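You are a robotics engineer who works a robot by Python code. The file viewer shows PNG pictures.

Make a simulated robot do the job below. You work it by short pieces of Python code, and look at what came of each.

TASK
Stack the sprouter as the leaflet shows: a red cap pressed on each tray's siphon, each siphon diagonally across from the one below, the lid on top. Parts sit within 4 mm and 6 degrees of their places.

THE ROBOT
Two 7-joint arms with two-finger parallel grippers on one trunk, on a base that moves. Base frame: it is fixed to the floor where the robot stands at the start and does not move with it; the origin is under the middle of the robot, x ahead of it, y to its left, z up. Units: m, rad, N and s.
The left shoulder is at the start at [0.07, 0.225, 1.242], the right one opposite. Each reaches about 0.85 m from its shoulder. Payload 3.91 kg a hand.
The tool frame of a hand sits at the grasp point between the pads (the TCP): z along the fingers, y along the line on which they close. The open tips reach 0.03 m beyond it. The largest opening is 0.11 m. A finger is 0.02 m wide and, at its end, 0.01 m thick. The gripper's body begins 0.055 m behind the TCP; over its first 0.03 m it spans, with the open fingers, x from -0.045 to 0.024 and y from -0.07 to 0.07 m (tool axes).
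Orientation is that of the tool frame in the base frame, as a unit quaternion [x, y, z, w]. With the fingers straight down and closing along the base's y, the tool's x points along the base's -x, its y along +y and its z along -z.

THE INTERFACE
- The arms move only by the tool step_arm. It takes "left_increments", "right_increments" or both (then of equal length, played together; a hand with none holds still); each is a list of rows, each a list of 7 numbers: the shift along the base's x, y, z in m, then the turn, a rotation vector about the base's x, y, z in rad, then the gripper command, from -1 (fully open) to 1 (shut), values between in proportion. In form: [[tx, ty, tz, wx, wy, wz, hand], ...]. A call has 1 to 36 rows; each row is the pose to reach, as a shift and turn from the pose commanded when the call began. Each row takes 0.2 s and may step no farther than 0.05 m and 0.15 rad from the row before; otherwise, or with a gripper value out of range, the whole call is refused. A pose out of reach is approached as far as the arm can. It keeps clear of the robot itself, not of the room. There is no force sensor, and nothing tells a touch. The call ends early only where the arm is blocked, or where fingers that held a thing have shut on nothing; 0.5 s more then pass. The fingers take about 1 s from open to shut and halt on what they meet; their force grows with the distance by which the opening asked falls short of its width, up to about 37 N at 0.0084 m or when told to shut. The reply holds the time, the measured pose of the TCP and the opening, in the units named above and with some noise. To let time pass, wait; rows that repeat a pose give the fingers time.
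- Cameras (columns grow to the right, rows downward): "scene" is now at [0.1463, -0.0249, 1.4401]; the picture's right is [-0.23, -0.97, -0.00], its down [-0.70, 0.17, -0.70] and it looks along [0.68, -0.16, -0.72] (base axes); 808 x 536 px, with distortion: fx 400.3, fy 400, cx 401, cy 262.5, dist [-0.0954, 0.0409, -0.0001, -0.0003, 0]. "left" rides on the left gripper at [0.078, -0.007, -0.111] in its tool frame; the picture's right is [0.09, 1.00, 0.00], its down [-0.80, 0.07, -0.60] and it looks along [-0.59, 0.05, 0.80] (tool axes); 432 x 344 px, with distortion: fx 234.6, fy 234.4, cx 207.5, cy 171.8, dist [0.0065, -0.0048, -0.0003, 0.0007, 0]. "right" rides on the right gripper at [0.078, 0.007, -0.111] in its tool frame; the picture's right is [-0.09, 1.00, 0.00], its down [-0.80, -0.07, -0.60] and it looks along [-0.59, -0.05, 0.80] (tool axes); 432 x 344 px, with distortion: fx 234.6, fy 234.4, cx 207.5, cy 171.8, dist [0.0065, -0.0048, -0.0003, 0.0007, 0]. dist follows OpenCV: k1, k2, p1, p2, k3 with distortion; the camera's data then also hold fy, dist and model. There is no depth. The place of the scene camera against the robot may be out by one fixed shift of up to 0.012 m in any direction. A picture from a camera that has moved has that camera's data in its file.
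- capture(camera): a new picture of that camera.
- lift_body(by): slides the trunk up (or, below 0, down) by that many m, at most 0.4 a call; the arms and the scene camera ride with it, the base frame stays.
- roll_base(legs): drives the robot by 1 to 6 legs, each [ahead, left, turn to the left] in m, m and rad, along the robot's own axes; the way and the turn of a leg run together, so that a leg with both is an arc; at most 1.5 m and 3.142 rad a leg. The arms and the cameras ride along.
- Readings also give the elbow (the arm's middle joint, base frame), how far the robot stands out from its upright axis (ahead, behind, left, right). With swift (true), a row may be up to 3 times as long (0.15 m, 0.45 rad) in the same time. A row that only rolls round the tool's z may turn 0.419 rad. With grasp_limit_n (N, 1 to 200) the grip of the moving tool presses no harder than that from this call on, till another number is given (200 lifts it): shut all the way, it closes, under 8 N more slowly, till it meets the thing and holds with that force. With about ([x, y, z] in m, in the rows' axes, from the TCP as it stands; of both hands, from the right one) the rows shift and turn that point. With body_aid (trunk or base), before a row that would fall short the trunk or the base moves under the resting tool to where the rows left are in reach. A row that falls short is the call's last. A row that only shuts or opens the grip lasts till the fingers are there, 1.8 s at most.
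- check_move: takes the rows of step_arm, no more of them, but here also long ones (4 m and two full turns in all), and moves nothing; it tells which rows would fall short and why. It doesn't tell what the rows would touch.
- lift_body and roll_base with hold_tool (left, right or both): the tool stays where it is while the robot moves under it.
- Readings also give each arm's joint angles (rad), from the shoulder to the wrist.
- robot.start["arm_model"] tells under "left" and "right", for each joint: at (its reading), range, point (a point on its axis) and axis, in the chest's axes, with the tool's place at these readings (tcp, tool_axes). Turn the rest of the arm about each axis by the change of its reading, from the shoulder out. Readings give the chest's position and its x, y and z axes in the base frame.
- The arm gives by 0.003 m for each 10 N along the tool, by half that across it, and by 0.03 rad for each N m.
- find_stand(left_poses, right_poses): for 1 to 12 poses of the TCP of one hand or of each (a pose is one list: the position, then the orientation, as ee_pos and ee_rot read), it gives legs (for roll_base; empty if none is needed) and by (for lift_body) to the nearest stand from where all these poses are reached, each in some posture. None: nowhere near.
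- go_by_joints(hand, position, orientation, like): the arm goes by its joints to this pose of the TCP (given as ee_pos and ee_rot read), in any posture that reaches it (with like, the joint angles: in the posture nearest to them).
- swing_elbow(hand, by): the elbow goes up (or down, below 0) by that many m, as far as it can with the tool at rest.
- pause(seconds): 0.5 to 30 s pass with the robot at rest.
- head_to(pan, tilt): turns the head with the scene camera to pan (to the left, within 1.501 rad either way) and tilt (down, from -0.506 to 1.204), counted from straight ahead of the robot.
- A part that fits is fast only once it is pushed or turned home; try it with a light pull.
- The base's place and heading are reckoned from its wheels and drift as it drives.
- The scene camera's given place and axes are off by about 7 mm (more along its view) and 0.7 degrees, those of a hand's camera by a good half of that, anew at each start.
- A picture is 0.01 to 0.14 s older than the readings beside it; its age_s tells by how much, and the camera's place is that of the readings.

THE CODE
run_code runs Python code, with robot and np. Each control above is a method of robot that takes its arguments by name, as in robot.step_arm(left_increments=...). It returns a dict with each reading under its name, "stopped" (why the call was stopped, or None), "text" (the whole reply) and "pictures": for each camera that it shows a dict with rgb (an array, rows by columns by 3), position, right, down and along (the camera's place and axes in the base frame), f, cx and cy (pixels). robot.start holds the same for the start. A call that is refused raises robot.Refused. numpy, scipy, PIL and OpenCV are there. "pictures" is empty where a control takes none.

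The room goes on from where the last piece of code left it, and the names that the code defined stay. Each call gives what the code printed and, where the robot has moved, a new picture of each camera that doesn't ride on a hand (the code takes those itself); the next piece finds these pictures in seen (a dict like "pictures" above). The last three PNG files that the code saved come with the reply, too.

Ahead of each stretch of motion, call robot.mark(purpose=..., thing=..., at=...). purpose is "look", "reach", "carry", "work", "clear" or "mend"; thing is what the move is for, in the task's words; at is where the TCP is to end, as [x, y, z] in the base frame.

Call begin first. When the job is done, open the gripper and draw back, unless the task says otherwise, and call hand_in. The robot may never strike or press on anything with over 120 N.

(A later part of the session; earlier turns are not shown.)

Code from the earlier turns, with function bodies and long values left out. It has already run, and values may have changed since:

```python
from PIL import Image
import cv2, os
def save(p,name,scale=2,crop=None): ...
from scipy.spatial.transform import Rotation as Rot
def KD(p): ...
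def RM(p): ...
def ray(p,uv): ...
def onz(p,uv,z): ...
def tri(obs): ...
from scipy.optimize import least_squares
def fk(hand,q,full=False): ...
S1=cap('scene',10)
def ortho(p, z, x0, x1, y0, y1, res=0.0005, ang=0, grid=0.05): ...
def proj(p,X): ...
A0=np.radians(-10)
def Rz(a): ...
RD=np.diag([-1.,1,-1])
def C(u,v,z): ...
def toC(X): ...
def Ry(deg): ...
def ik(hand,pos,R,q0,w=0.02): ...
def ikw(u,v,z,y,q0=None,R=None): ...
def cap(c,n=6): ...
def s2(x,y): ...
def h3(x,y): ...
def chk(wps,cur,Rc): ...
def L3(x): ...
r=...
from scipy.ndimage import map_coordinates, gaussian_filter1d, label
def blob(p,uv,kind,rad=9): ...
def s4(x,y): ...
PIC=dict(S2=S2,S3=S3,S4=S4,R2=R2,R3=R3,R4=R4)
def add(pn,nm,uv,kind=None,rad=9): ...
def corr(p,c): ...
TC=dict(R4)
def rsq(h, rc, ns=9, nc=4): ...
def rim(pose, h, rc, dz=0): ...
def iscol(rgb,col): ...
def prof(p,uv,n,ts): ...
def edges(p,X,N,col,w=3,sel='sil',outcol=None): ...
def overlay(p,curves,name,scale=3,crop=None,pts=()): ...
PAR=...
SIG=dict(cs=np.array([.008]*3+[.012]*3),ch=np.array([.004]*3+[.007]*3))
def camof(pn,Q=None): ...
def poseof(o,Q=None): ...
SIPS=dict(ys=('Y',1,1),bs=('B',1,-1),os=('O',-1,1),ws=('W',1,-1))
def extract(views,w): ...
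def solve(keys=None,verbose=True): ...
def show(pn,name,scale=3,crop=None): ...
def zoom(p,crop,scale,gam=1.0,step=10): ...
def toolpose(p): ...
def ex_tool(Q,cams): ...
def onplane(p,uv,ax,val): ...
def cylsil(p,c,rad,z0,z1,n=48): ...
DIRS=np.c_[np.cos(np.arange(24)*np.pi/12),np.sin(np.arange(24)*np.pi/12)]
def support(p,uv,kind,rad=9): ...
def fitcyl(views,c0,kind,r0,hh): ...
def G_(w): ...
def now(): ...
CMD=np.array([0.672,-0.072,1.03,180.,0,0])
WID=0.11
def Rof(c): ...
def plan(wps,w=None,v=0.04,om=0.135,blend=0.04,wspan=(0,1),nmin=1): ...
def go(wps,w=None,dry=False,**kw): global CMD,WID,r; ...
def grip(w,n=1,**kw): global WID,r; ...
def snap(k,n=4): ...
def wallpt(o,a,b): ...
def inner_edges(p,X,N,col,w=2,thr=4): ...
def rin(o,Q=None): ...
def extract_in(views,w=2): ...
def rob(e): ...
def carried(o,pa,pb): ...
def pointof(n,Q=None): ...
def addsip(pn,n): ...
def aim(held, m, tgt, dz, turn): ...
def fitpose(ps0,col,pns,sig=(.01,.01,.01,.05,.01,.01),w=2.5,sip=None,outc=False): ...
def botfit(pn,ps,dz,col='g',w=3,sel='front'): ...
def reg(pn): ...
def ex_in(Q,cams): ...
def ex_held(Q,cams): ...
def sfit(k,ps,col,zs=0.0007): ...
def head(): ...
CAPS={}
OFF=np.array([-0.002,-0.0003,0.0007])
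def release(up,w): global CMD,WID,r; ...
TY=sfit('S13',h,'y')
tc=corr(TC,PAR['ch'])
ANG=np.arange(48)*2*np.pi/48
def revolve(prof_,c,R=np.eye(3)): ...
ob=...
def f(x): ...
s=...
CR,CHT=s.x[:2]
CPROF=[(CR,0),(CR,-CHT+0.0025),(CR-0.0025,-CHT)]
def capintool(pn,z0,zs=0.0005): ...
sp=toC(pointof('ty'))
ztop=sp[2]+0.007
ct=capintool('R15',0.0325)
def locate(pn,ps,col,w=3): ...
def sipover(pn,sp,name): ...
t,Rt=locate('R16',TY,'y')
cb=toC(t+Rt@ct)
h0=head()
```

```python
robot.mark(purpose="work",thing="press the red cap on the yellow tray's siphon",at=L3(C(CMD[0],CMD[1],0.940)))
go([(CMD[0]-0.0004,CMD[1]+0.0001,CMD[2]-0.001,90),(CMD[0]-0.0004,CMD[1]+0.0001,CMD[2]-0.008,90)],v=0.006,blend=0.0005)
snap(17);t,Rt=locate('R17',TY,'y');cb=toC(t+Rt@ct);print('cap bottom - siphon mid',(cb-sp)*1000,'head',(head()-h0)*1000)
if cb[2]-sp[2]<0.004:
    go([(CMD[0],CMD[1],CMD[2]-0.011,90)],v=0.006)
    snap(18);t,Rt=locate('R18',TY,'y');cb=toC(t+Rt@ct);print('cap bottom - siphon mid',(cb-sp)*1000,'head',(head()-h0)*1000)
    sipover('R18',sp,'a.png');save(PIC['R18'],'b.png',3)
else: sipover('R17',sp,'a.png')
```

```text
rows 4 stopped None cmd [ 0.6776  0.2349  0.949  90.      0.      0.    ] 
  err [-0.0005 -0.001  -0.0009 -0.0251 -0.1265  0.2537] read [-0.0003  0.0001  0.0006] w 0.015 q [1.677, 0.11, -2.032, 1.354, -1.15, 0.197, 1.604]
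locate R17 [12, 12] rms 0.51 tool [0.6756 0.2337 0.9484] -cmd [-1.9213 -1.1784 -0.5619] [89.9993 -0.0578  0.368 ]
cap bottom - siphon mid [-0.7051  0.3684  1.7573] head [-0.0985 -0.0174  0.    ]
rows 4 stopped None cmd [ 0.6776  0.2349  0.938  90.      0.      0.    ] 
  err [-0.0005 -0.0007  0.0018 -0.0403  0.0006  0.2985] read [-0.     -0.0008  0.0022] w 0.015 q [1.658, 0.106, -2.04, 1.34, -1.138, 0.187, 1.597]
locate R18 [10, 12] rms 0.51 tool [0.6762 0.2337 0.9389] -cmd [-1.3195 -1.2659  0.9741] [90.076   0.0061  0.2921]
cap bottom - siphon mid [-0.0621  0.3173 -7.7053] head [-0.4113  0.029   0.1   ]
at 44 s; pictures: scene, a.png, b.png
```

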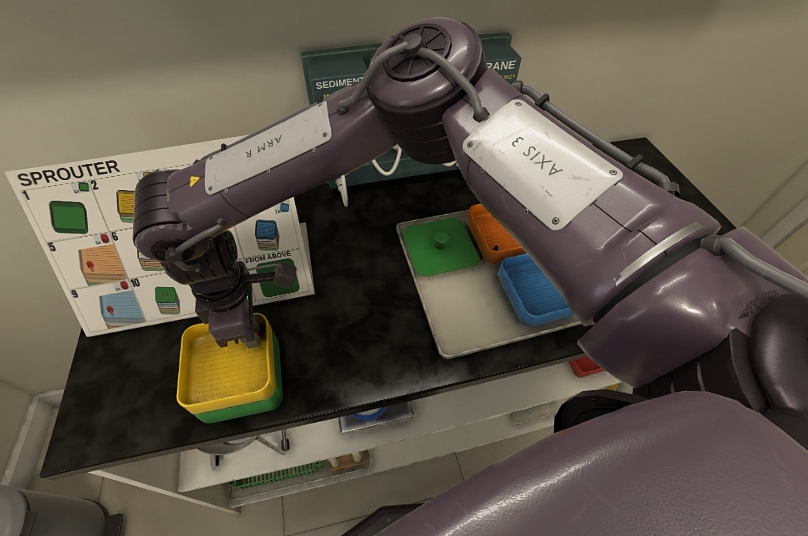

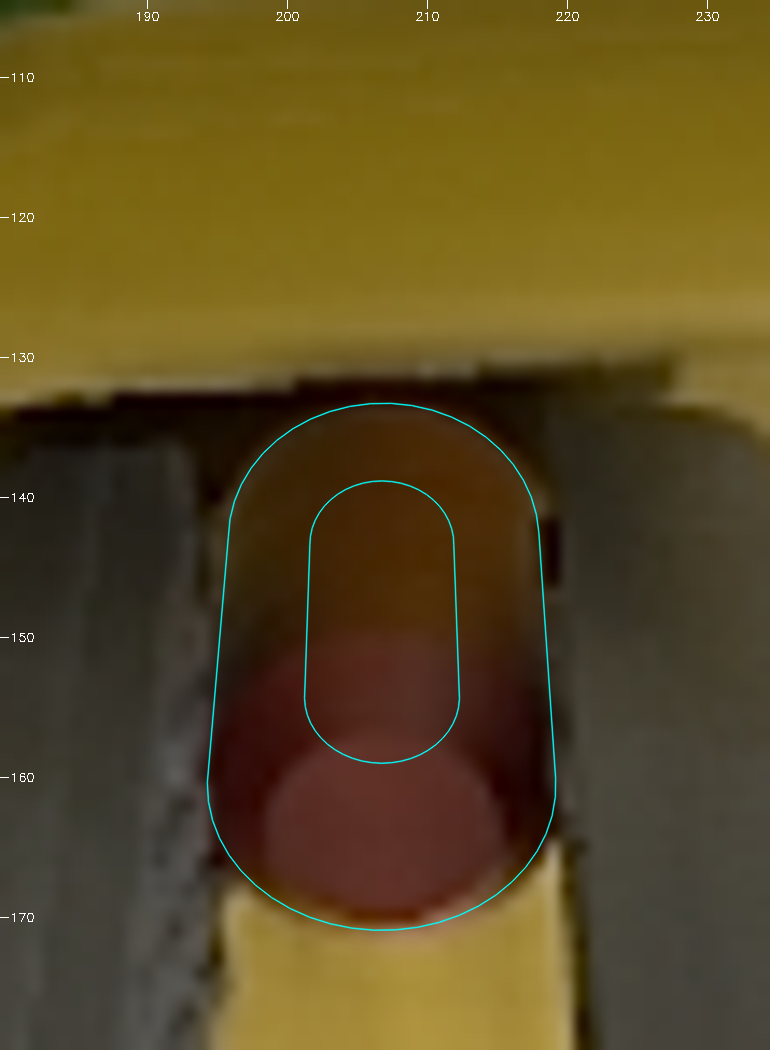

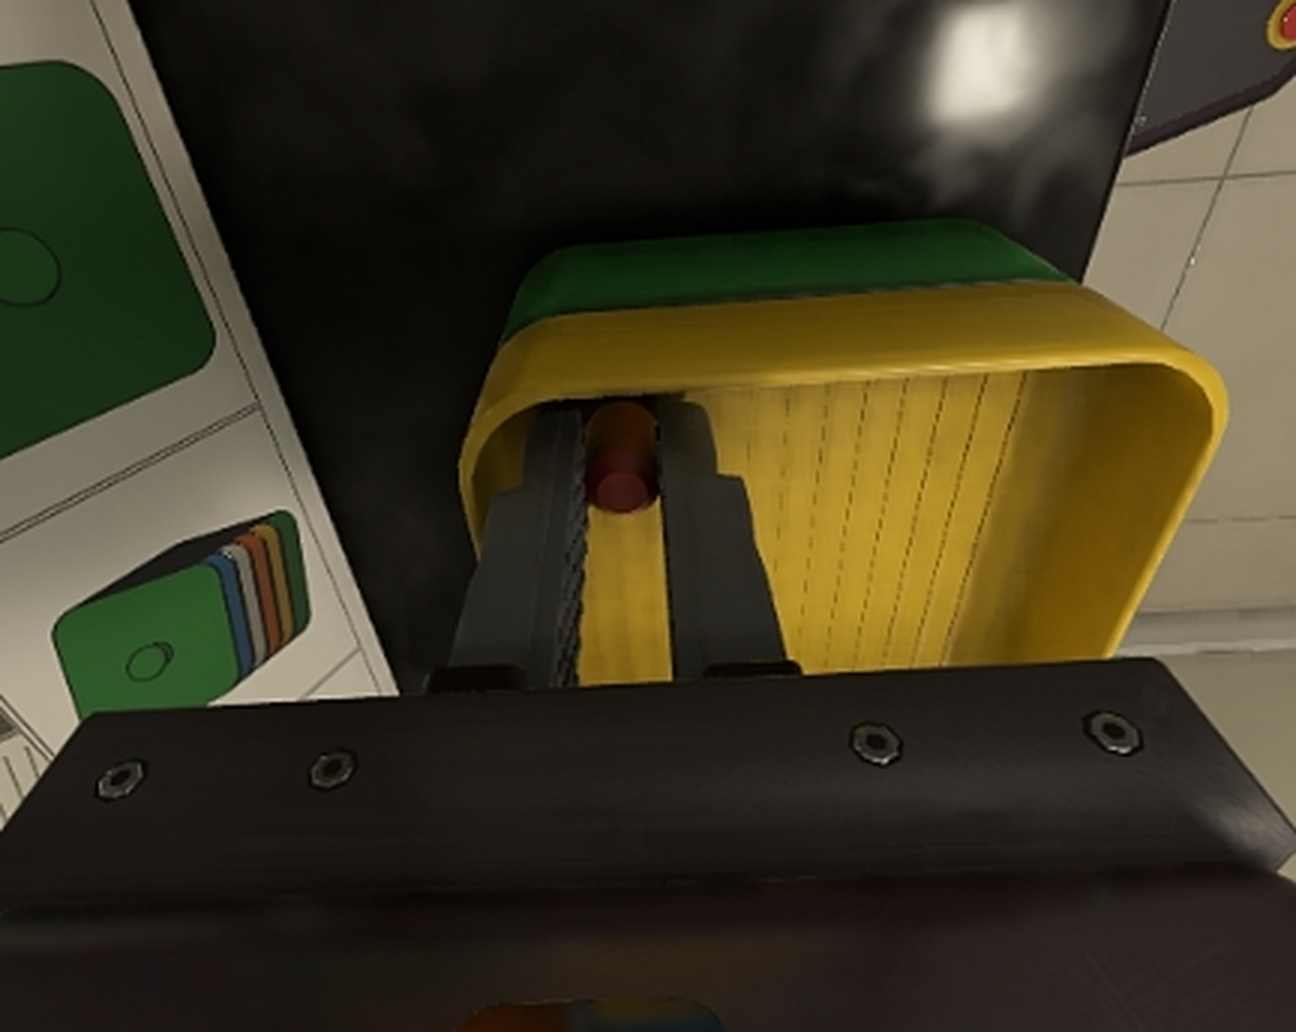

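```python
go([(CMD[0],CMD[1],0.9325,90)],v=0.008)
snap(19);t,Rt=locate('R19',TY,'y');cb=toC(t+Rt@ct);print('cap bottom - siphon mid',(cb-sp)*1000,'head',(head()-h0)*1000)
robot.mark(purpose="work",thing="light pull on the yellow tray's red cap",at=L3(C(CMD[0],CMD[1],0.9425)))
go([(CMD[0],CMD[1],0.9425,90)],v=0.01)
snap(20);t,Rt=locate('R20',TY,'y');cb=toC(t+Rt@ct);print('cap bottom - siphon mid',(cb-sp)*1000,'head',(head()-h0)*1000)
for k in('S18','S19','S20'):
    sfit(k,TY,'y',0.005);botfit(k,PAR['G'],-0.0437)
Image.fromarray(np.vstack([zoom(PIC[k],(140,65,420,180),4,.7) for k in('R18','R19','R20')])).save('a.png')
```

```text
rows 2 stopped None cmd [ 0.6776  0.2349  0.9325 90.      0.      0.    ] 
  err [-0.0005 -0.0007  0.0073 -0.0764  0.0586  0.2164] read [-0.     -0.0008  0.0076] w 0.015 q [1.655, 0.103, -2.04, 1.33, -1.136, 0.188, 1.592]
locate R19 [10, 12] rms 0.51 tool [0.6762 0.2336 0.939 ] -cmd [-1.3388 -1.2799  6.493 ] [90.0191  0.0539  0.206 ]
cap bottom - siphon mid [-0.0314  0.3302 -7.6395] head [-2.9777 -1.5405  0.5   ]
rows 3 stopped None cmd [ 0.6776  0.2349  0.9425 90.      0.      0.    ] 
  err [-0.0018  0.0009 -0.0003 -0.0345 -0.2363  0.1294] read [-0.0008  0.0005 -0.0003] w 0.015 q [1.679, 0.099, -2.059, 1.353, -1.124, 0.206, 1.616]
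locate R20 [6, 0] rms 1.73 tool [0.6759 0.234  0.9411] -cmd [-1.6915 -0.9502 -1.4449] [90.0424 -0.2677  0.1299]
cap bottom - siphon mid [-0.3415  0.4779 -5.5842] head [-0.3128  0.0464 -1.    ]
sfit y S18 [ 0.6377  0.2723  0.9421 -1.5871 -0.004   0.0013] [18, 25] rms 0.64
S18 -0.0437 25:-0.5 26:-0.3 27:-0.0 28:-0.2 29:-0.0 30:-0.2 31:-0.2 32:-0.3 33:-0.0 34:-0.3 35:-0.2 36:-0.2 37:0.0 38:-0.2 39:0.0 40:-0.3 41:0.2 42:-0.3 43:0.0 44:0.0 45:-0.2 46:0.2 47:-0.2
sfit y S19 [ 0.6378  0.2725  0.9417 -1.5868 -0.0034  0.0032] [18, 25] rms 0.75
S19 -0.0437 25:-0.0 26:-0.0 27:-0.0 28:-0.2 29:-0.0 30:-0.2 31:-0.0 32:-0.2 33:-0.0 34:-0.3 35:-0.0 36:-0.0 37:0.0 38:-0.3 39:-0.2 40:0.0 41:-0.3 42:0.2 43:-0.3 44:0.0 45:0.2 46:-0.3 47:0.0
sfit y S20 [ 0.6372  0.2726  0.9434 -1.5876 -0.0072  0.0007] [19, 25] rms 0.73
S20 -0.0437 25:-0.3 26:-0.3 27:-0.0 28:-0.2 29:-0.0 30:-0.2 31:-0.2 32:-0.3 33:-0.0 34:-0.3 35:-0.2 36:-0.0 37:0.0 38:-0.2 39:0.0 40:-0.2 41:0.2 42:-0.2 43:0.2 44:-0.2 45:0.0 46:0.2 47:-0.2
at 46 s; pictures: scene, a.png
```

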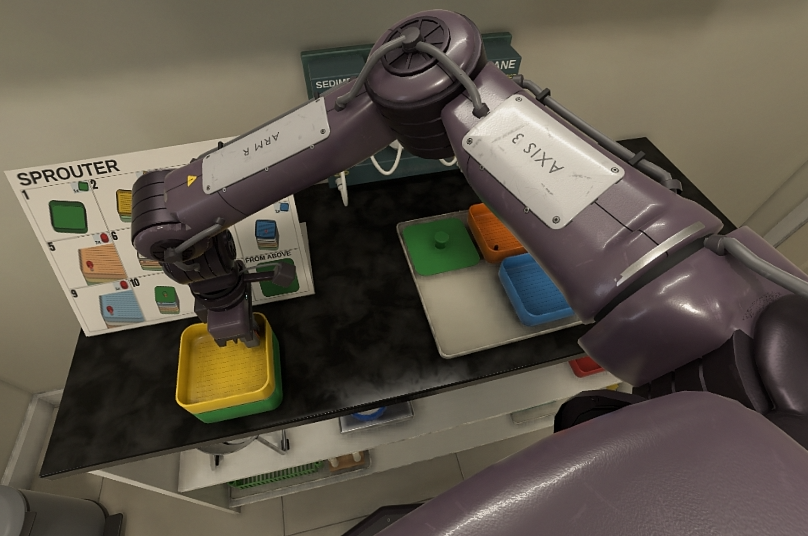

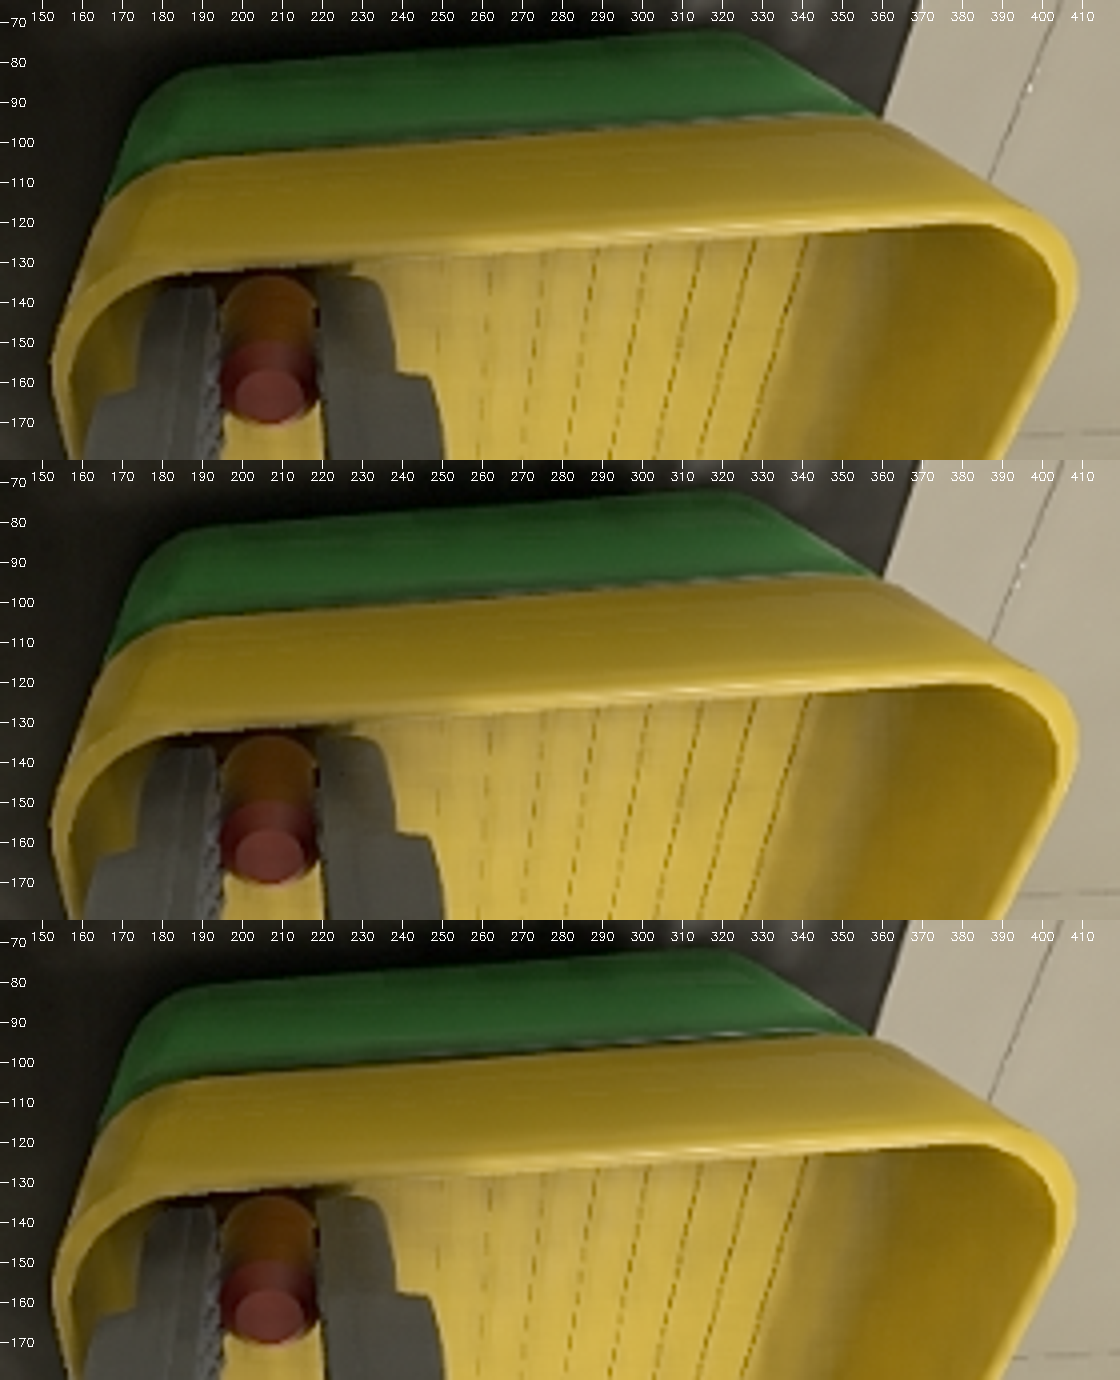

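```python
print('blue hose',tri([(camof('R3'),h3(372,634)),(camof('S13'),(507,180))]))
for a,b in((h3(372,634),(507,180)),(h3(518,662),(481,183))): print(toC(tri([(camof('R3'),a),(camof('S13'),b)])[0]))
for a,b in(((511,58),(503,72)),((485,61),(480,75))): X,e=tri([(camof('S2'),a),(camof('S13'),b)]);print('port',toC(X),e)
save(PIC['S13'],'a.png',6,(400,30,600,270))
robot.mark(purpose="clear",thing="the yellow tray's red cap",at=L3(C(CMD[0],CMD[1],0.939)))
go([(CMD[0],CMD[1],0.939,90)],v=0.01)
grip(0.022)
```

```text
blue hose (array([ 0.8306, -0.4499,  0.9492]), [array([ 0.4, -0.9]), array([ 0. , -0.6])])
[ 0.8961 -0.2988  0.9492]
[ 0.8875 -0.2354  0.9596]
port [ 1.5778 -0.6306  0.8029] [array([-2.2, -1.3]), array([2.1, 1.3])]
port [ 1.7337 -0.6156  0.7174] [array([-1.2, -0.5]), array([1.2, 0.4])]
rows 2 stopped None cmd [ 0.6776  0.2349  0.939  90.      0.      0.    ] 
  err [-0.0011 -0.0007  0.0001 -0.0158  0.0104  0.198 ] read [-0.0013 -0.0011  0.0012] w 0.015 q [1.674, 0.101, -2.061, 1.349, -1.119, 0.202, 1.613]
grip None 0.022 err [-0.0013 -0.0011  0.0004  0.0937 -0.0395  0.2322]
at 47 s; pictures: scene, a.png
```

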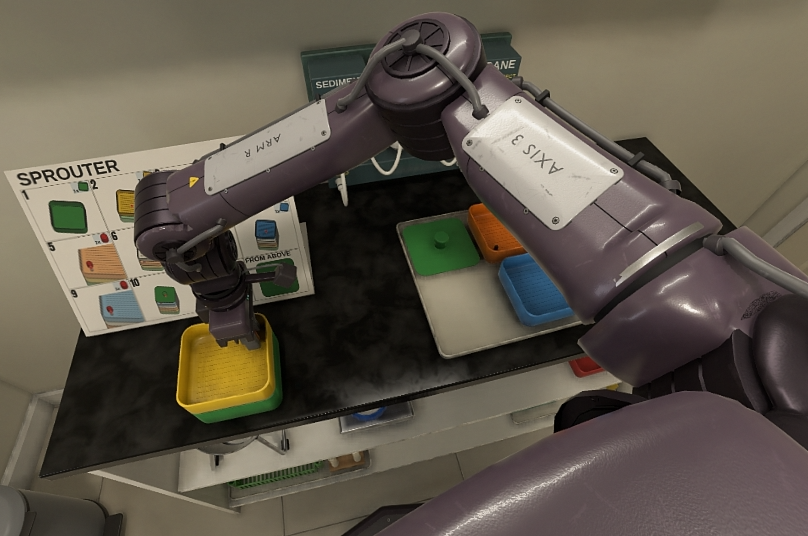

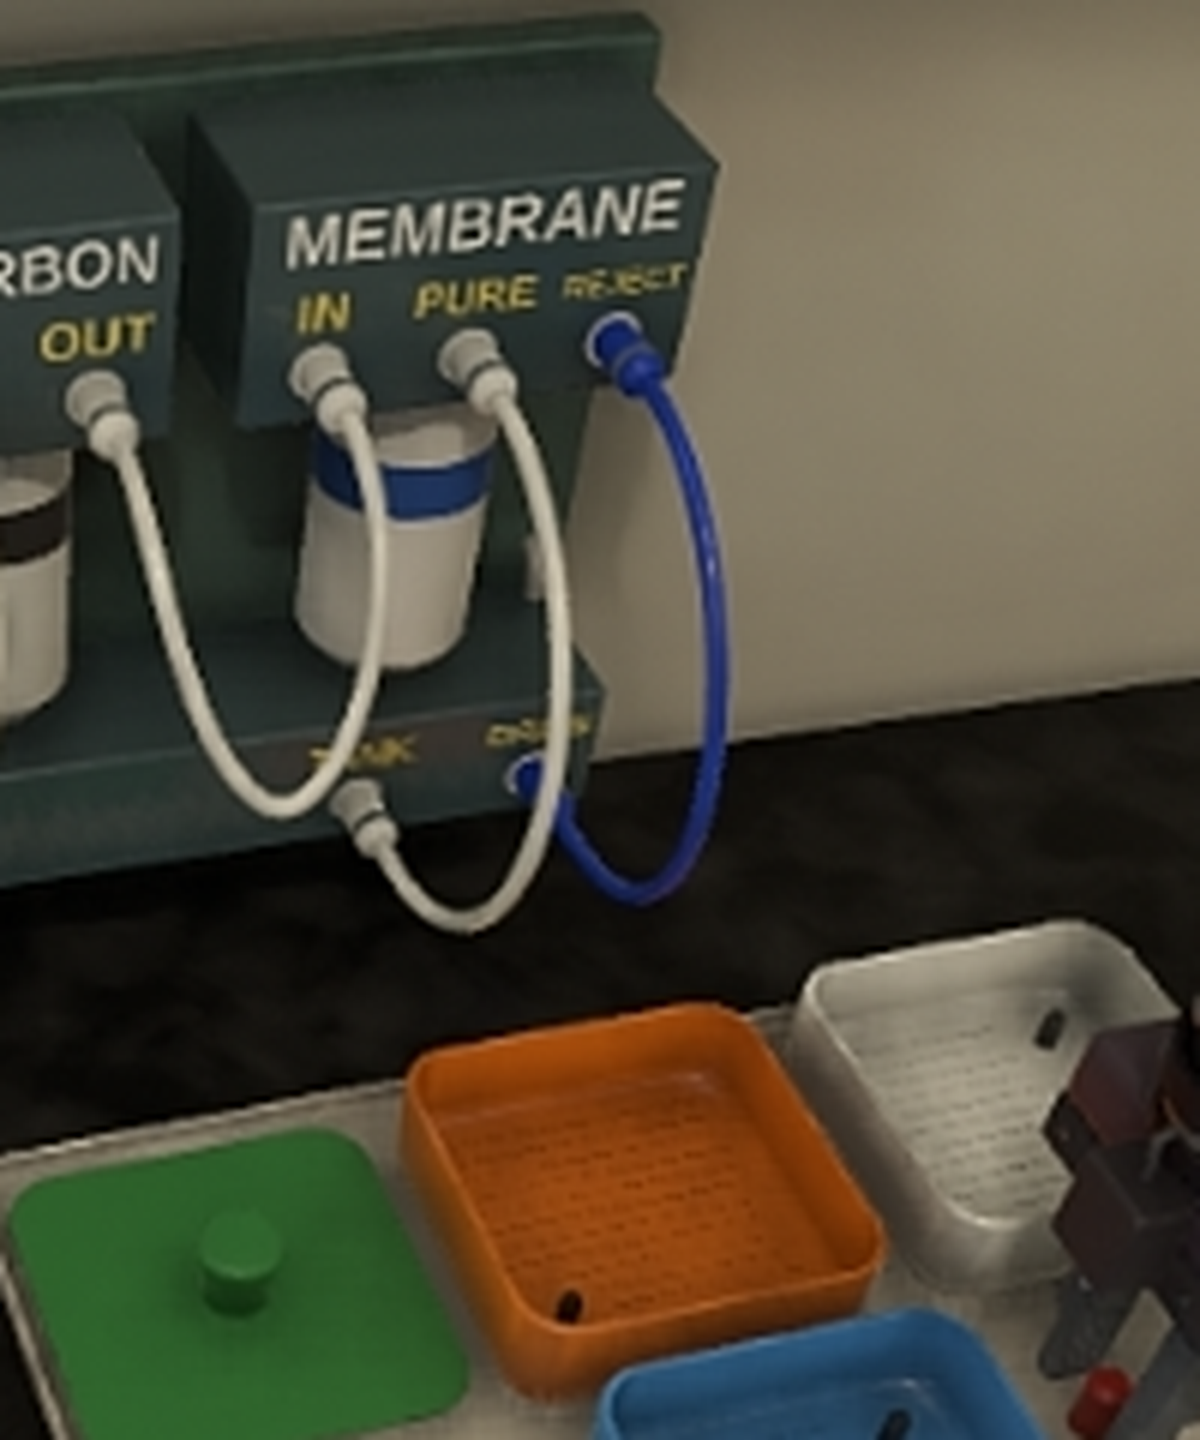

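```python
PIC['S1']=S1
# odometry correction of the first stand's picture from the tray rims
PAR['dS1']=np.zeros(6)
for ww in(5,2):
    ob=[]
    for o in 'YBOGW':
        X,N=rim(poseof(o),*PAR['shape']);ob.append((X,edges(camof('S1'),X,N,o.lower(),ww)))
    f=lambda x:np.concatenate([x/np.array([.005]*3+[.005]*3)]+[rob(np.sum((proj(corr(S1,PAR['cs']+x),X[E[:,0].astype(int)])-E[:,1:3])*E[:,3:5],1)/.3) for X,E in ob])
    PAR['dS1']=least_squares(f,PAR['dS1'],x_scale=1e-3).x
print(PAR['dS1'])
z6=lambda x,y:(400+x/6-.5,30+y/6-.5)
blue=[z6(*a) for a in[(640,375),(680,450),(708,560),(717,680),(707,800),(680,870),(640,893),(600,872),(565,820)]]
white=[z6(*a) for a in[(490,390),(525,460),(552,570),(560,690),(545,820),(510,897),(470,921),(420,900),(375,840)]]
white2=[z6(*a) for a in[(340,410),(370,480),(377,580),(365,690),(325,780),(280,805),(225,765),(170,620),(115,435)]]
from scipy.ndimage import gaussian_filter
def score(pn,col):
    a=PIC[pn]['f32']
    if col=='b': return gaussian_filter(a[...,2]-a[...,0],.7)
    g=a.mean(2);return gaussian_filter(g,.8)-gaussian_filter(g,3)
for nm,pts,col,vr in(('blue',blue,'b',(-.35,-.27)),('white',white,'w',(-.28,-.21)),('white2',white2,'w',(-.22,-.08))):
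    print(nm)
    for uv in pts:
        p=camof('S13');d=toC(ray(p,uv)[0]);o=toC(p['position']);vs=np.linspace(*vr,200);X=o+d*((vs-o[1])/d[1])[:,None]
        X=X[(X[:,0]>0.8)&(X[:,0]<1.05)]
        out=[]
        for pn in('S1','S2'):
            u=proj(camof(pn),X@Rz(A0).T);sc=map_coordinates(score(pn,col),[u[:,1],u[:,0]],order=1);out.append(X[np.argmax(sc)].round(3))
        print('  ',*out)
```

```text
[ 0.      0.0011 -0.0013 -0.0008  0.0026  0.0032]
blue
   [ 0.979 -0.3    1.099] [ 0.951 -0.284  1.117]
   [ 0.936 -0.295  1.098] [ 0.925 -0.288  1.106]
   [ 0.912 -0.299  1.074] [ 0.917 -0.303  1.07 ]
   [ 0.887 -0.297  1.047] [ 0.847 -0.27   1.08 ]
   [ 0.872 -0.295  1.012] [ 0.951 -0.35   0.941]
   [ 0.876 -0.296  0.979] [ 0.839 -0.27   1.015]
   [ 0.897 -0.297  0.952] [ 0.977 -0.35   0.874]
   [ 0.883 -0.27   0.978] [ 0.905 -0.284  0.957]
   [ 0.953 -0.295  0.94 ] [ 0.99  -0.317  0.906]
white
   [ 1.    -0.259  1.087] [ 0.931 -0.224  1.13 ]
   [ 0.951 -0.25   1.092] [ 0.922 -0.235  1.111]
   [ 0.918 -0.249  1.074] [ 0.894 -0.236  1.091]
   [ 0.886 -0.242  1.053] [ 0.934 -0.27   1.014]
   [ 0.87  -0.238  1.016] [ 0.856 -0.229  1.029]
   [ 0.878 -0.236  0.978] [ 0.836 -0.212  1.018]
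   [ 0.894 -0.232  0.954] [ 0.889 -0.229  0.96 ]
   [ 0.927 -0.229  0.937] [ 0.938 -0.235  0.926]
   [ 0.991 -0.239  0.91 ] [ 0.931 -0.21   0.964]
white2
   [ 0.999 -0.207  1.087] [ 0.929 -0.177  1.13 ]
   [ 0.948 -0.197  1.094] [ 0.946 -0.197  1.095]
   [ 0.92  -0.192  1.077] [ 0.831 -0.151  1.141]
   [ 0.902 -0.185  1.051] [ 0.972 -0.217  0.995]
   [ 0.891 -0.171  1.027] [ 0.874 -0.163  1.042]
   [ 0.895 -0.158  1.017] [ 0.901 -0.161  1.012]
   [ 0.905 -0.143  1.028] [ 0.88  -0.133  1.049]
   [ 0.922 -0.127  1.072] [ 0.912 -0.124  1.079]
   [ 0.96  -0.119  1.112] [ 0.934 -0.111  1.129]
at 47 s; pictures: none, as the robot has not moved
```

```python
HOSE=[np.array(h) for h in([[.979,-.3,1.099],[.936,-.297,1.098],[.912,-.299,1.074],[.887,-.297,1.047],[.872,-.295,1.012],[.876,-.296,.979],[.896,-.298,.95],[.927,-.297,.935],[.96,-.295,.935]],[[1,-.25,1.09],[.951,-.25,1.092],[.918,-.249,1.074],[.886,-.242,1.053],[.87,-.238,1.016],[.878,-.236,.978],[.893,-.233,.954],[.927,-.229,.937]],[[.948,-.197,1.094],[.92,-.192,1.077],[.902,-.185,1.051],[.891,-.171,1.027],[.895,-.158,1.017],[.905,-.143,1.028],[.922,-.127,1.072]])]
HP=np.vstack([np.linspace(h[i],h[i+1],8) for h in HOSE for i in range(len(h)-1)])
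def clear(Q):
    out={}
    for nm,pt in(('cam',[[0.082,0.007,-0.115]]),('body',[[x,y,z] for x in(.024,-.024) for y in np.linspace(-.07,.07,8) for z in(-.055,-.08,-.11)]+[[-.045,y,z] for y in(-.02,.02) for z in(-.07,-.11)]),('axis',[[0,0,z] for z in(-.12,-.15,-.19)])):
        out[nm]=round(min(np.linalg.norm(toC(C(*q[:3])+np.array(pt)@Rof(q).T)[:,None]-HP,axis=2).min() for q in Q),3)
    print(out);return out
g,ya=wallpt('O',0,-1);g=g-OFF;ZG=0.9040;print(g,ya)
wp=[(CMD[0],CMD[1],1.01,90),(0.71,g[1],0.985,180+ya),(g[0],g[1],0.96,180+ya),(g[0],g[1],ZG,180+ya)]
kw=dict(v=0.042,blend=[0.035,0.05,0.02])
Q=go(wp,w=0.018,dry=True,**kw);c=clear(Q);print(Q[-7:])
assert c['cam']>0.045 and c['body']>0.02
robot.mark(purpose="reach",thing="the orange tray",at=L3(C(g[0],g[1],ZG)))
go(wp,w=0.018,wspan=(0.3,0.35),**kw)
snap(21);save(PIC['R21'],'a.png',3);save(PIC['S21'],'b.png',7,(160,290,310,440))
TY=sfit('S21',TY,'y');print((TY[:3]-PAR['G'][:3])*1000)
t,Rt=locate('R21',poseof('O'),'o');print((toC(t)-wallpt('O',0,-1)[0])*1000)
```

```text
[ 0.8232 -0.341   0.9013] 0.2020594481695275
21 every row is in reach
{'cam': np.float64(0.05), 'body': np.float64(0.025), 'axis': np.float64(0.068)}
[[  0.7075  -0.2946   0.987  172.9336   0.       0.    ]
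 [  0.7242  -0.3309   0.9822 178.6106   0.       0.    ]
 [  0.7625  -0.341    0.9734 180.2021   0.       0.    ]
 [  0.803   -0.341    0.9645 180.2021   0.       0.    ]
 [  0.8232  -0.341    0.9395 180.2021   0.       0.    ]
 [  0.8232  -0.341    0.9158 180.2021   0.       0.    ]
 [  0.8232  -0.341    0.904  180.2021   0.       0.    ]]
rows 21 stopped None cmd [  0.8232  -0.341    0.904  180.2021   0.       0.    ] 
  err [ 0.0011 -0.0016 -0.0002 -0.0935  0.2043  0.0111] read [ 0.0003 -0.0016 -0.0001] w 0.0182 q [1.567, 1.161, -2.142, 0.979, -1.075, 0.309, -1.332]
sfit y S21 [ 0.6381  0.2729  0.9407 -1.5845 -0.003   0.0011] [27, 25] rms 0.32
[-0.4763 -0.5021 38.456 ]
locate R21 [5, 9] rms 1.05 tool [ 0.8235 -0.3438  0.9038] -cmd [ 0.2394 -2.7886 -0.2363] [-179.9872    0.0887    0.0598]
[ 2.2394 -2.4886  1.7276]
at 52 s; pictures: scene, a.png, b.png
```

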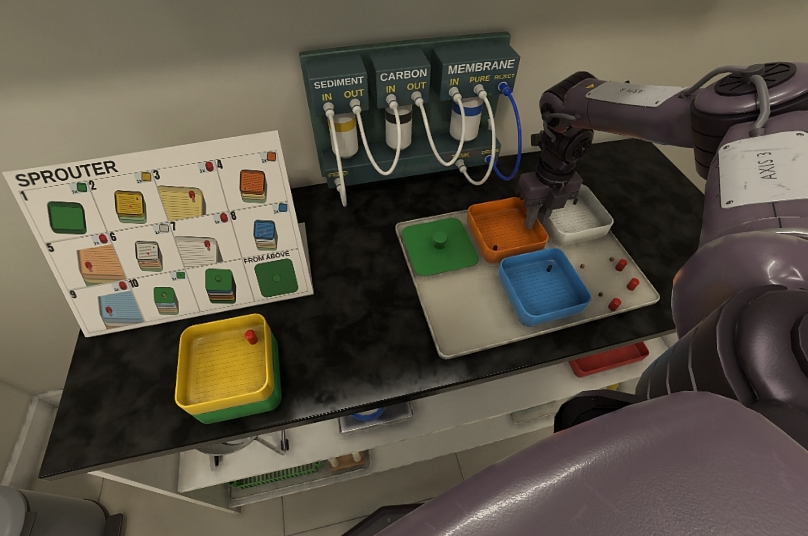

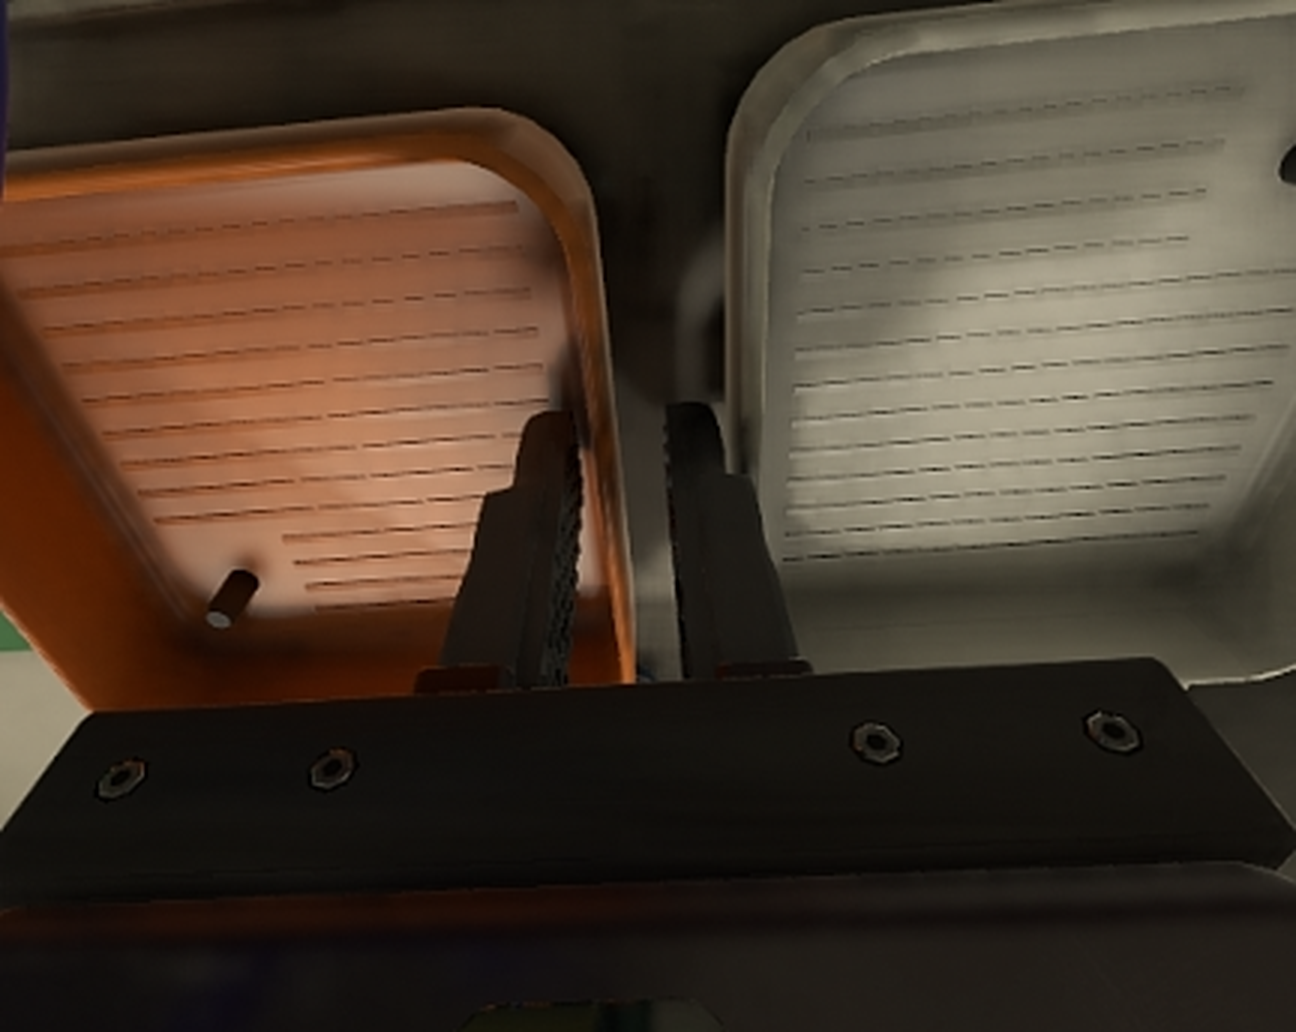

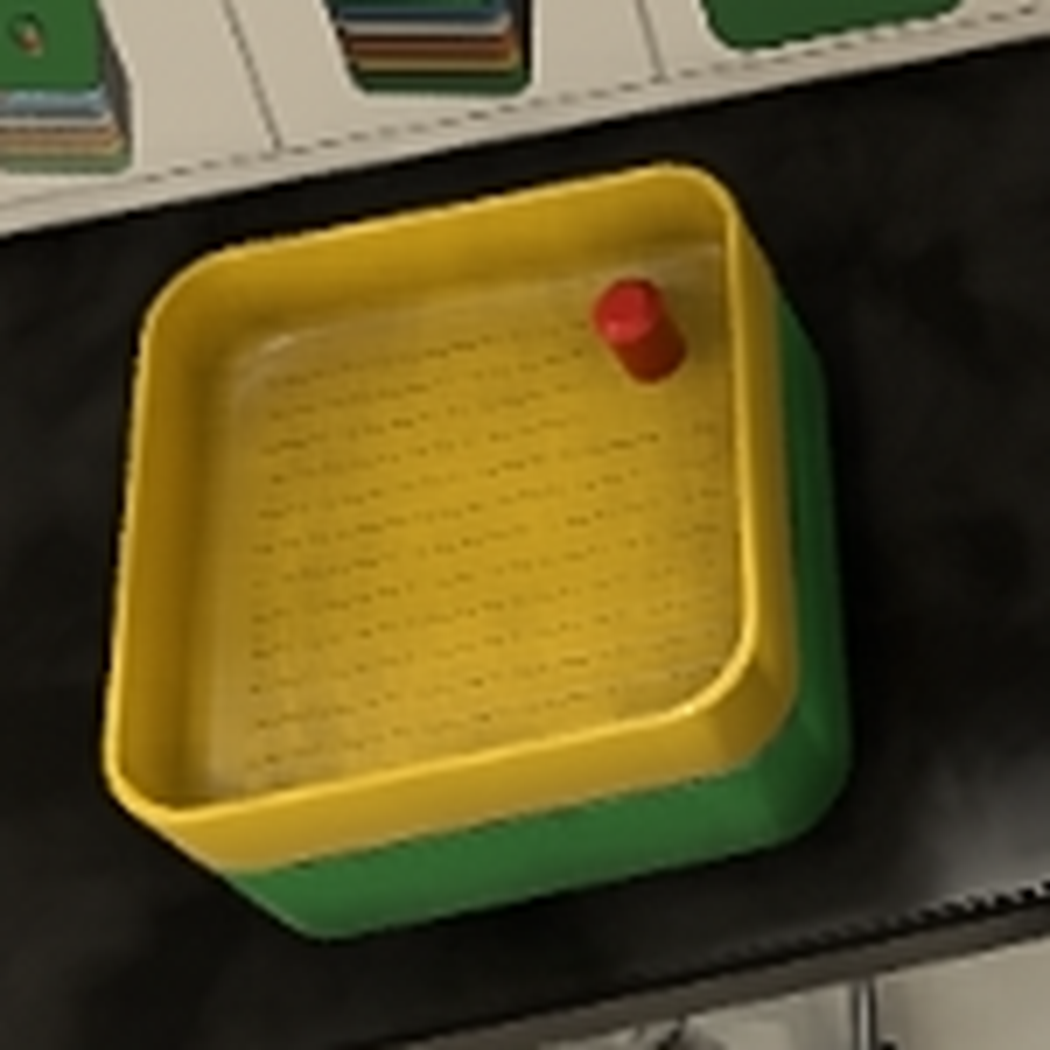

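```python
def plan(wps,w=None,v=0.04,om=0.135,blend=0.04,wspan=(0,1),nmin=1,acc=2.5,dec=3.5):
    pts=np.array([CMD]+[np.r_[x,np.zeros(6-len(x))] for x in wps],float)
    d=np.diff(pts,axis=0)
    L=np.maximum(np.linalg.norm(d[:,:3],axis=1),np.radians(np.linalg.norm(d[:,3:],axis=1))*v/om)+1e-9
    path=[pts[0]]
    for i in range(1,len(pts)-1):
        b=blend[i-1] if hasattr(blend,'__len__') else blend
        a=pts[i]-d[i-1]*min(b/L[i-1],.5);c=pts[i]+d[i]*min(b/L[i],.5)
        path+=[(1-t)**2*a+2*t*(1-t)*pts[i]+t*t*c for t in np.linspace(0,1,15)]
    path=np.array(path+[pts[-1]]);dd=np.diff(path,axis=0)
    S=np.r_[0,np.cumsum(np.maximum(np.linalg.norm(dd[:,:3],axis=1),np.radians(np.linalg.norm(dd[:,3:],axis=1))*v/om)+1e-12)]
    n=nmin
    while True:
        k=np.arange(n);sp=np.minimum(1,np.minimum((k+1)/acc,(n-k)/dec))
        if sp.sum()*v>=S[-1]: break
        n+=1
    s=np.cumsum(sp)/sp.sum()*S[-1]
    Q=np.array([np.interp(s,S,path[:,j]) for j in range(6)]).T
    w=WID if w is None else w
    fr=np.clip(((np.arange(n)+1)/n-wspan[0])/(wspan[1]-wspan[0]),0,1)
    rows=[[float(a) for a in np.r_[C(*q[:3])-C(*CMD[:3]),Rot.from_matrix(Rof(q)@Rof(CMD).T).as_rotvec(),G_(WID+(w-WID)*f)]] for q,f in zip(Q,fr)]
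    return rows,Q,w
robot.mark(purpose="reach",thing="the orange tray",at=L3(C(CMD[0],CMD[1]+0.002,CMD[2])))
go([(CMD[0]-0.001,CMD[1]+0.002,CMD[2],CMD[3])],w=0.0,wspan=(0,0.01),nmin=3)
snap(22);save(PIC['R22'],'c.png',2)
assert 0.001<r['right_gripper_width']<0.004
PAR['O22']=fitpose(poseof('O'),'o',['S22','R22'],sig=(.003,.003,.0005,.01,.003,.003))
u0,v0,z0,y0=CMD[:4]
wp=[(u0-0.007,v0,z0+0.051,y0),(0.73,v0,0.985,y0),(0.645,0.0,1.02,179.3),(0.640,0.2085,1.005,179.3),(0.640,0.2085,z0+0.0385+0.047,179.3)]
kw=dict(v=0.042,blend=[0.004,0.04,0.08,0.02],acc=9,dec=5)
Q=go(wp,dry=True,**kw);c=clear(Q);print(Q[:7,:3]-CMD[:3],Q[-6:,:3])
assert c['cam']>0.045 and c['body']>0.02
robot.mark(purpose="carry",thing="the orange tray",at=L3(C(0.640,0.2085,z0+0.077)))
go(wp,**kw)
snap(23);save(PIC['R23'],'a.png',3);save(PIC['S23'],'b.png',7,(150,270,300,430))
hp=carried('O22','R22','R23');print(hp)
h=sfit('S23',hp,'o');print((h[:3]-TY[:3])*1000,np.degrees(h[3]-np.pi/2-TY[3]))
h2=fitpose(hp,'o',['S23','R23']);h0=head()
```

```text
rows 3 stopped None cmd [  0.8222  -0.339    0.904  180.2021   0.       0.    ] 
  err [-0.0007 -0.0004 -0.0005 -0.1918 -0.0256  0.0739] read [-0.0005 -0.      0.0002] w 0.0024 q [1.571, 1.168, -2.136, 1.002, -1.077, 0.295, -1.319]
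fit o ['S22', 'R22'] [ 0.8202 -0.2746  0.9021  0.0019  0.0043  0.0052] +- [0.0001 0.0002 0.0001 0.0033 0.0025 0.0021] [22, 4, 5] rms 0.93
23 every row is in reach
{'cam': np.float64(0.048), 'body': np.float64(0.028), 'axis': np.float64(0.069)}
[[-0.0006  0.      0.0045]
 [-0.0019  0.      0.0136]
 [-0.0037  0.      0.0272]
 [-0.0062  0.      0.0454]
 [-0.024   0.      0.057 ]
 [-0.0499  0.      0.0661]
 [-0.0793  0.0058  0.0766]] [[0.6427 0.0966 1.0131]
 [0.6417 0.1377 1.0101]
 [0.6409 0.1706 1.0077]
 [0.6403 0.1953 1.0057]
 [0.64   0.2085 0.9977]
 [0.64   0.2085 0.9895]]
rows 23 stopped None cmd [  0.64     0.2085   0.9895 179.3      0.       0.    ] 
  err [-0.0015  0.0005  0.0002  0.2172  0.0656 -0.1565] read [ 0.0004 -0.     -0.0001] w 0.0024 q [1.792, 0.218, -2.002, 1.637, -1.173, 0.185, 0.192]
[ 0.6378  0.2739  0.9884 -0.0067  0.0059  0.0011]
sfit o S23 [ 0.638   0.2743  0.9881 -0.0078  0.0016  0.0078] [16, 19] rms 0.86
[-0.053   1.4017 47.3857] 0.33948617797154507
fit o ['S23', 'R23'] [ 0.6369  0.2749  0.9864 -0.0115  0.006  -0.0075] +- [0.0001 0.0001 0.0005 0.002  0.0059 0.0035] [16, 4, 11] rms 0.91
at 59 s; pictures: scene, c.png, a.png, b.png
```

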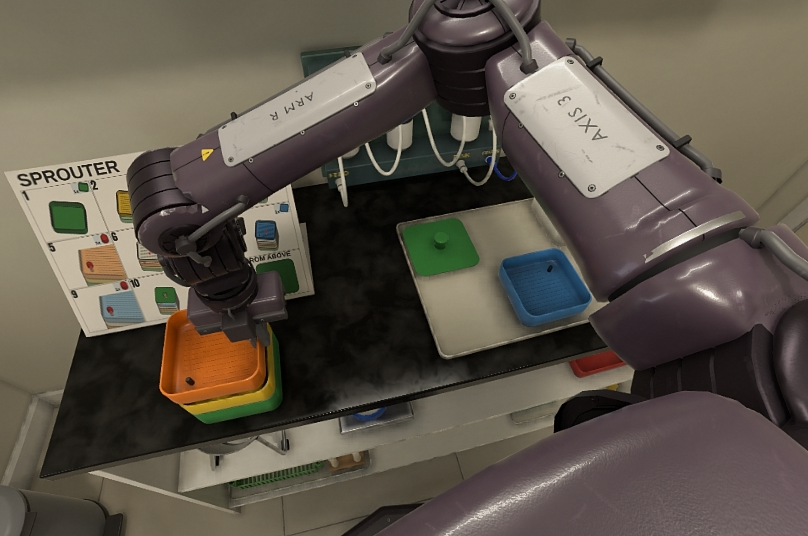

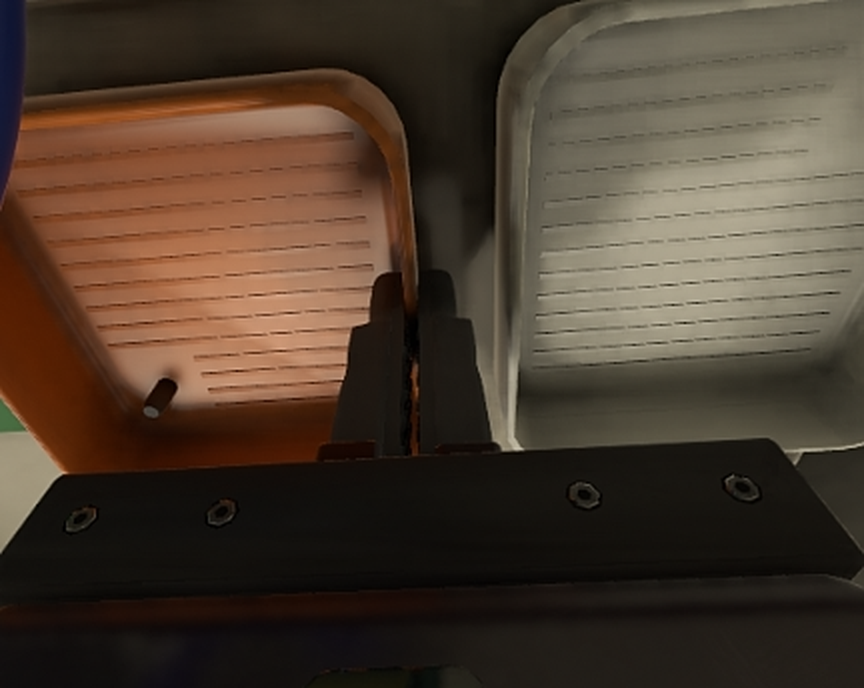

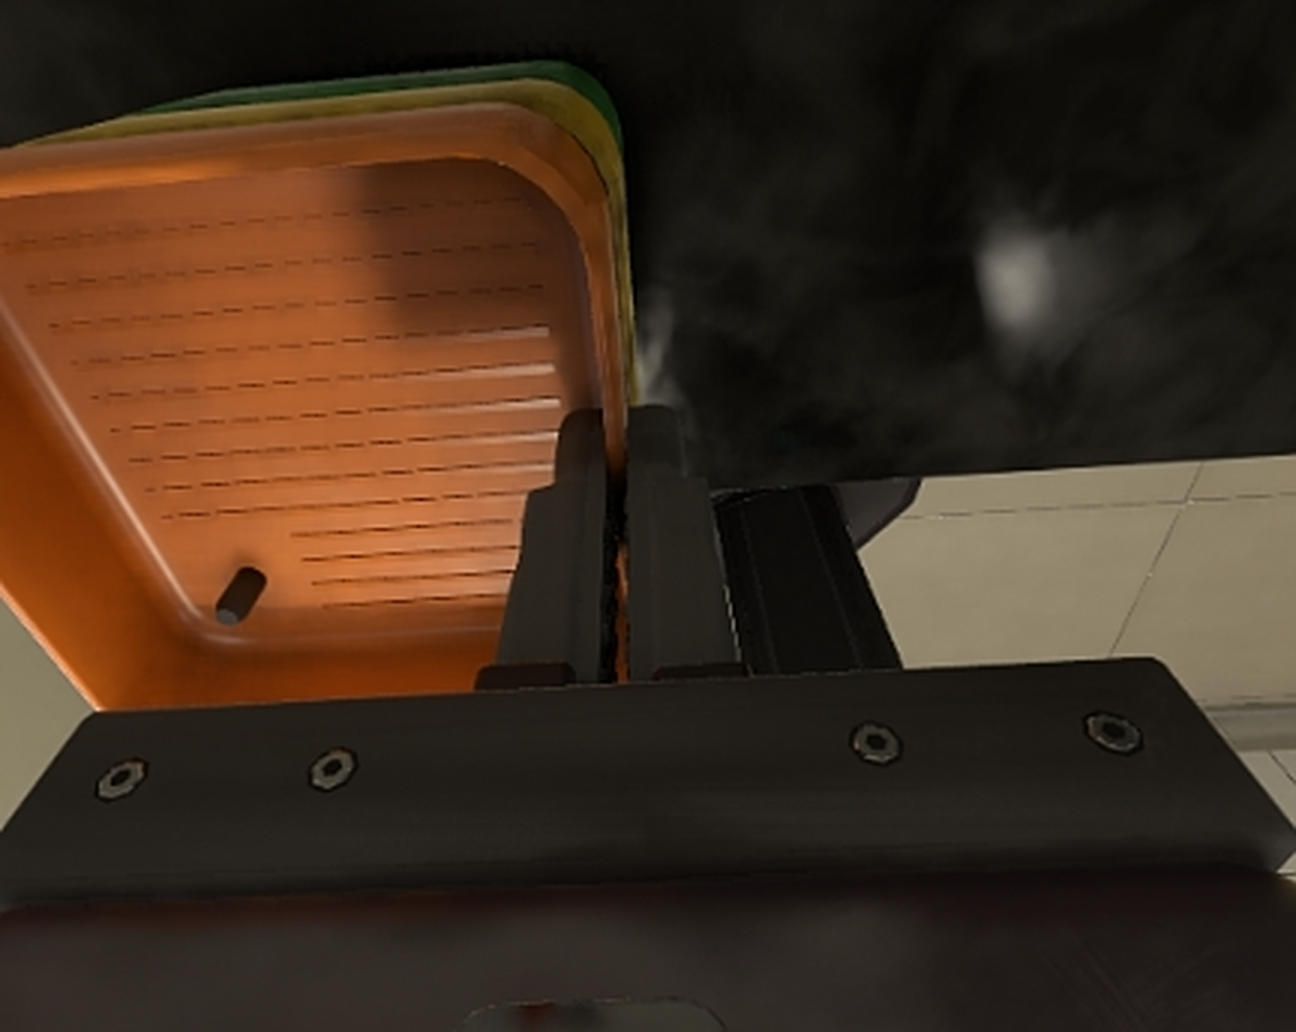

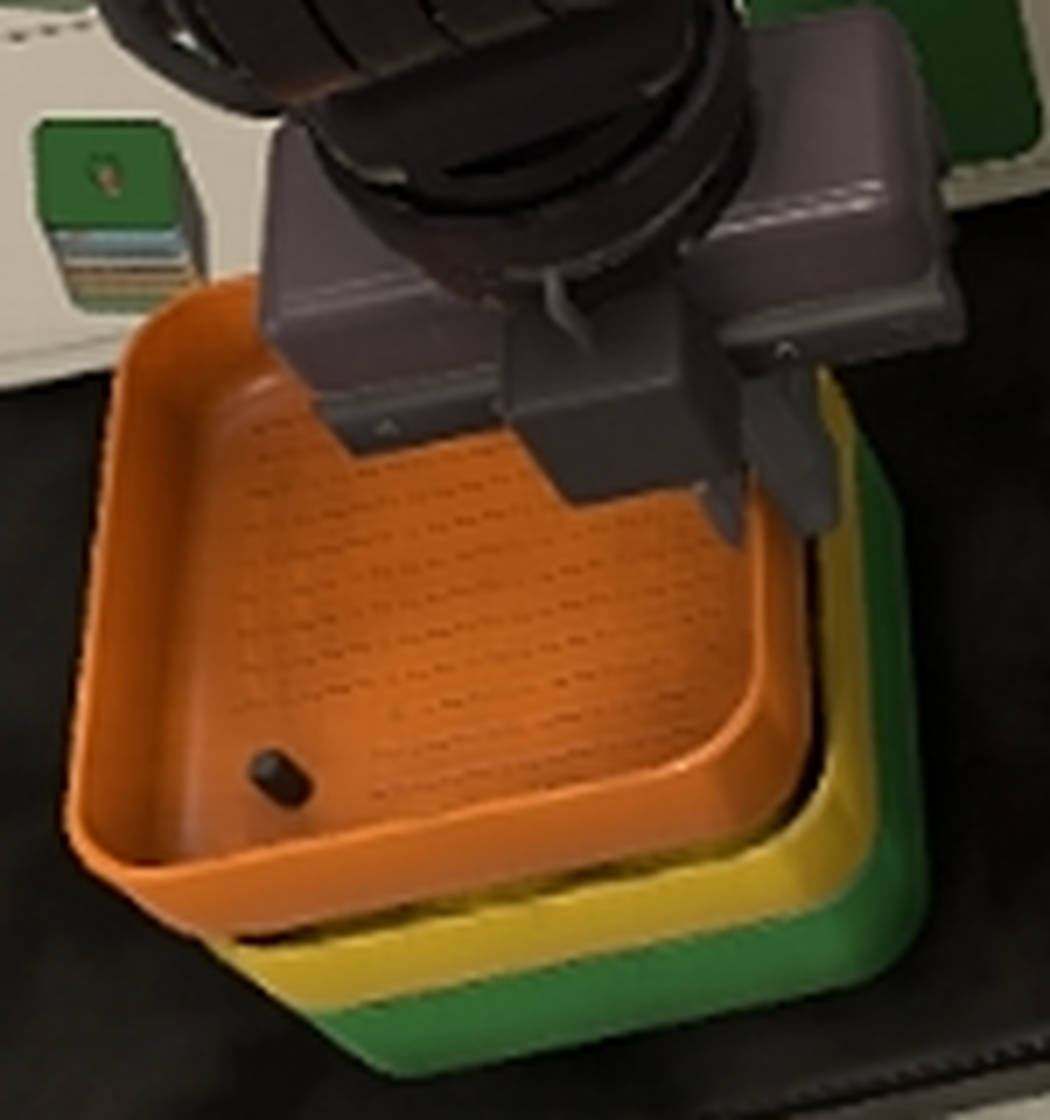

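```python
c=CMD[:4]+[0,-0.0014,0,-0.3]
go([c+[0,0,-0.001,0],c+[0,0,-0.007,0]],v=0.005,blend=0.0005)
snap(24);h=sfit('S24',carried('O22','R22','R24'),'o');d=(h[:3]-TY[:3])*1000;print(d,np.degrees(h[3]-np.pi/2-TY[3]),'head',(head()-h0)*1000)
if d[2]<41.8 and np.linalg.norm((head()-h0)[:2])<0.0005:
    go([CMD[:4]+[0,0,-0.0055,0]],v=0.008)
    snap(25);h=sfit('S25',carried('O22','R22','R25'),'o');d=(h[:3]-TY[:3])*1000;print(d,np.degrees(h[3]-np.pi/2-TY[3]),'head',(head()-h0)*1000)
    save(PIC['S25'],'b.png',7,(150,270,300,430))
```

```text
rows 4 stopped None cmd [  0.64     0.2071   0.9825 179.       0.       0.    ] 
  err [-0.001  -0.0002 -0.0005  0.0429 -0.1025 -0.116 ] read [ 0.0004 -0.0008  0.0006] w 0.0024 q [1.778, 0.22, -2.007, 1.634, -1.168, 0.175, 0.194]
sfit o S24 [ 0.639   0.273   0.9803 -0.0161 -0.0019  0.0053] [16, 19] rms 0.62
[ 0.9776  0.1362 39.5258] -0.13716208863898374 head [-0.2838  0.4577  0.    ]
at 61 s; pictures: scene
```

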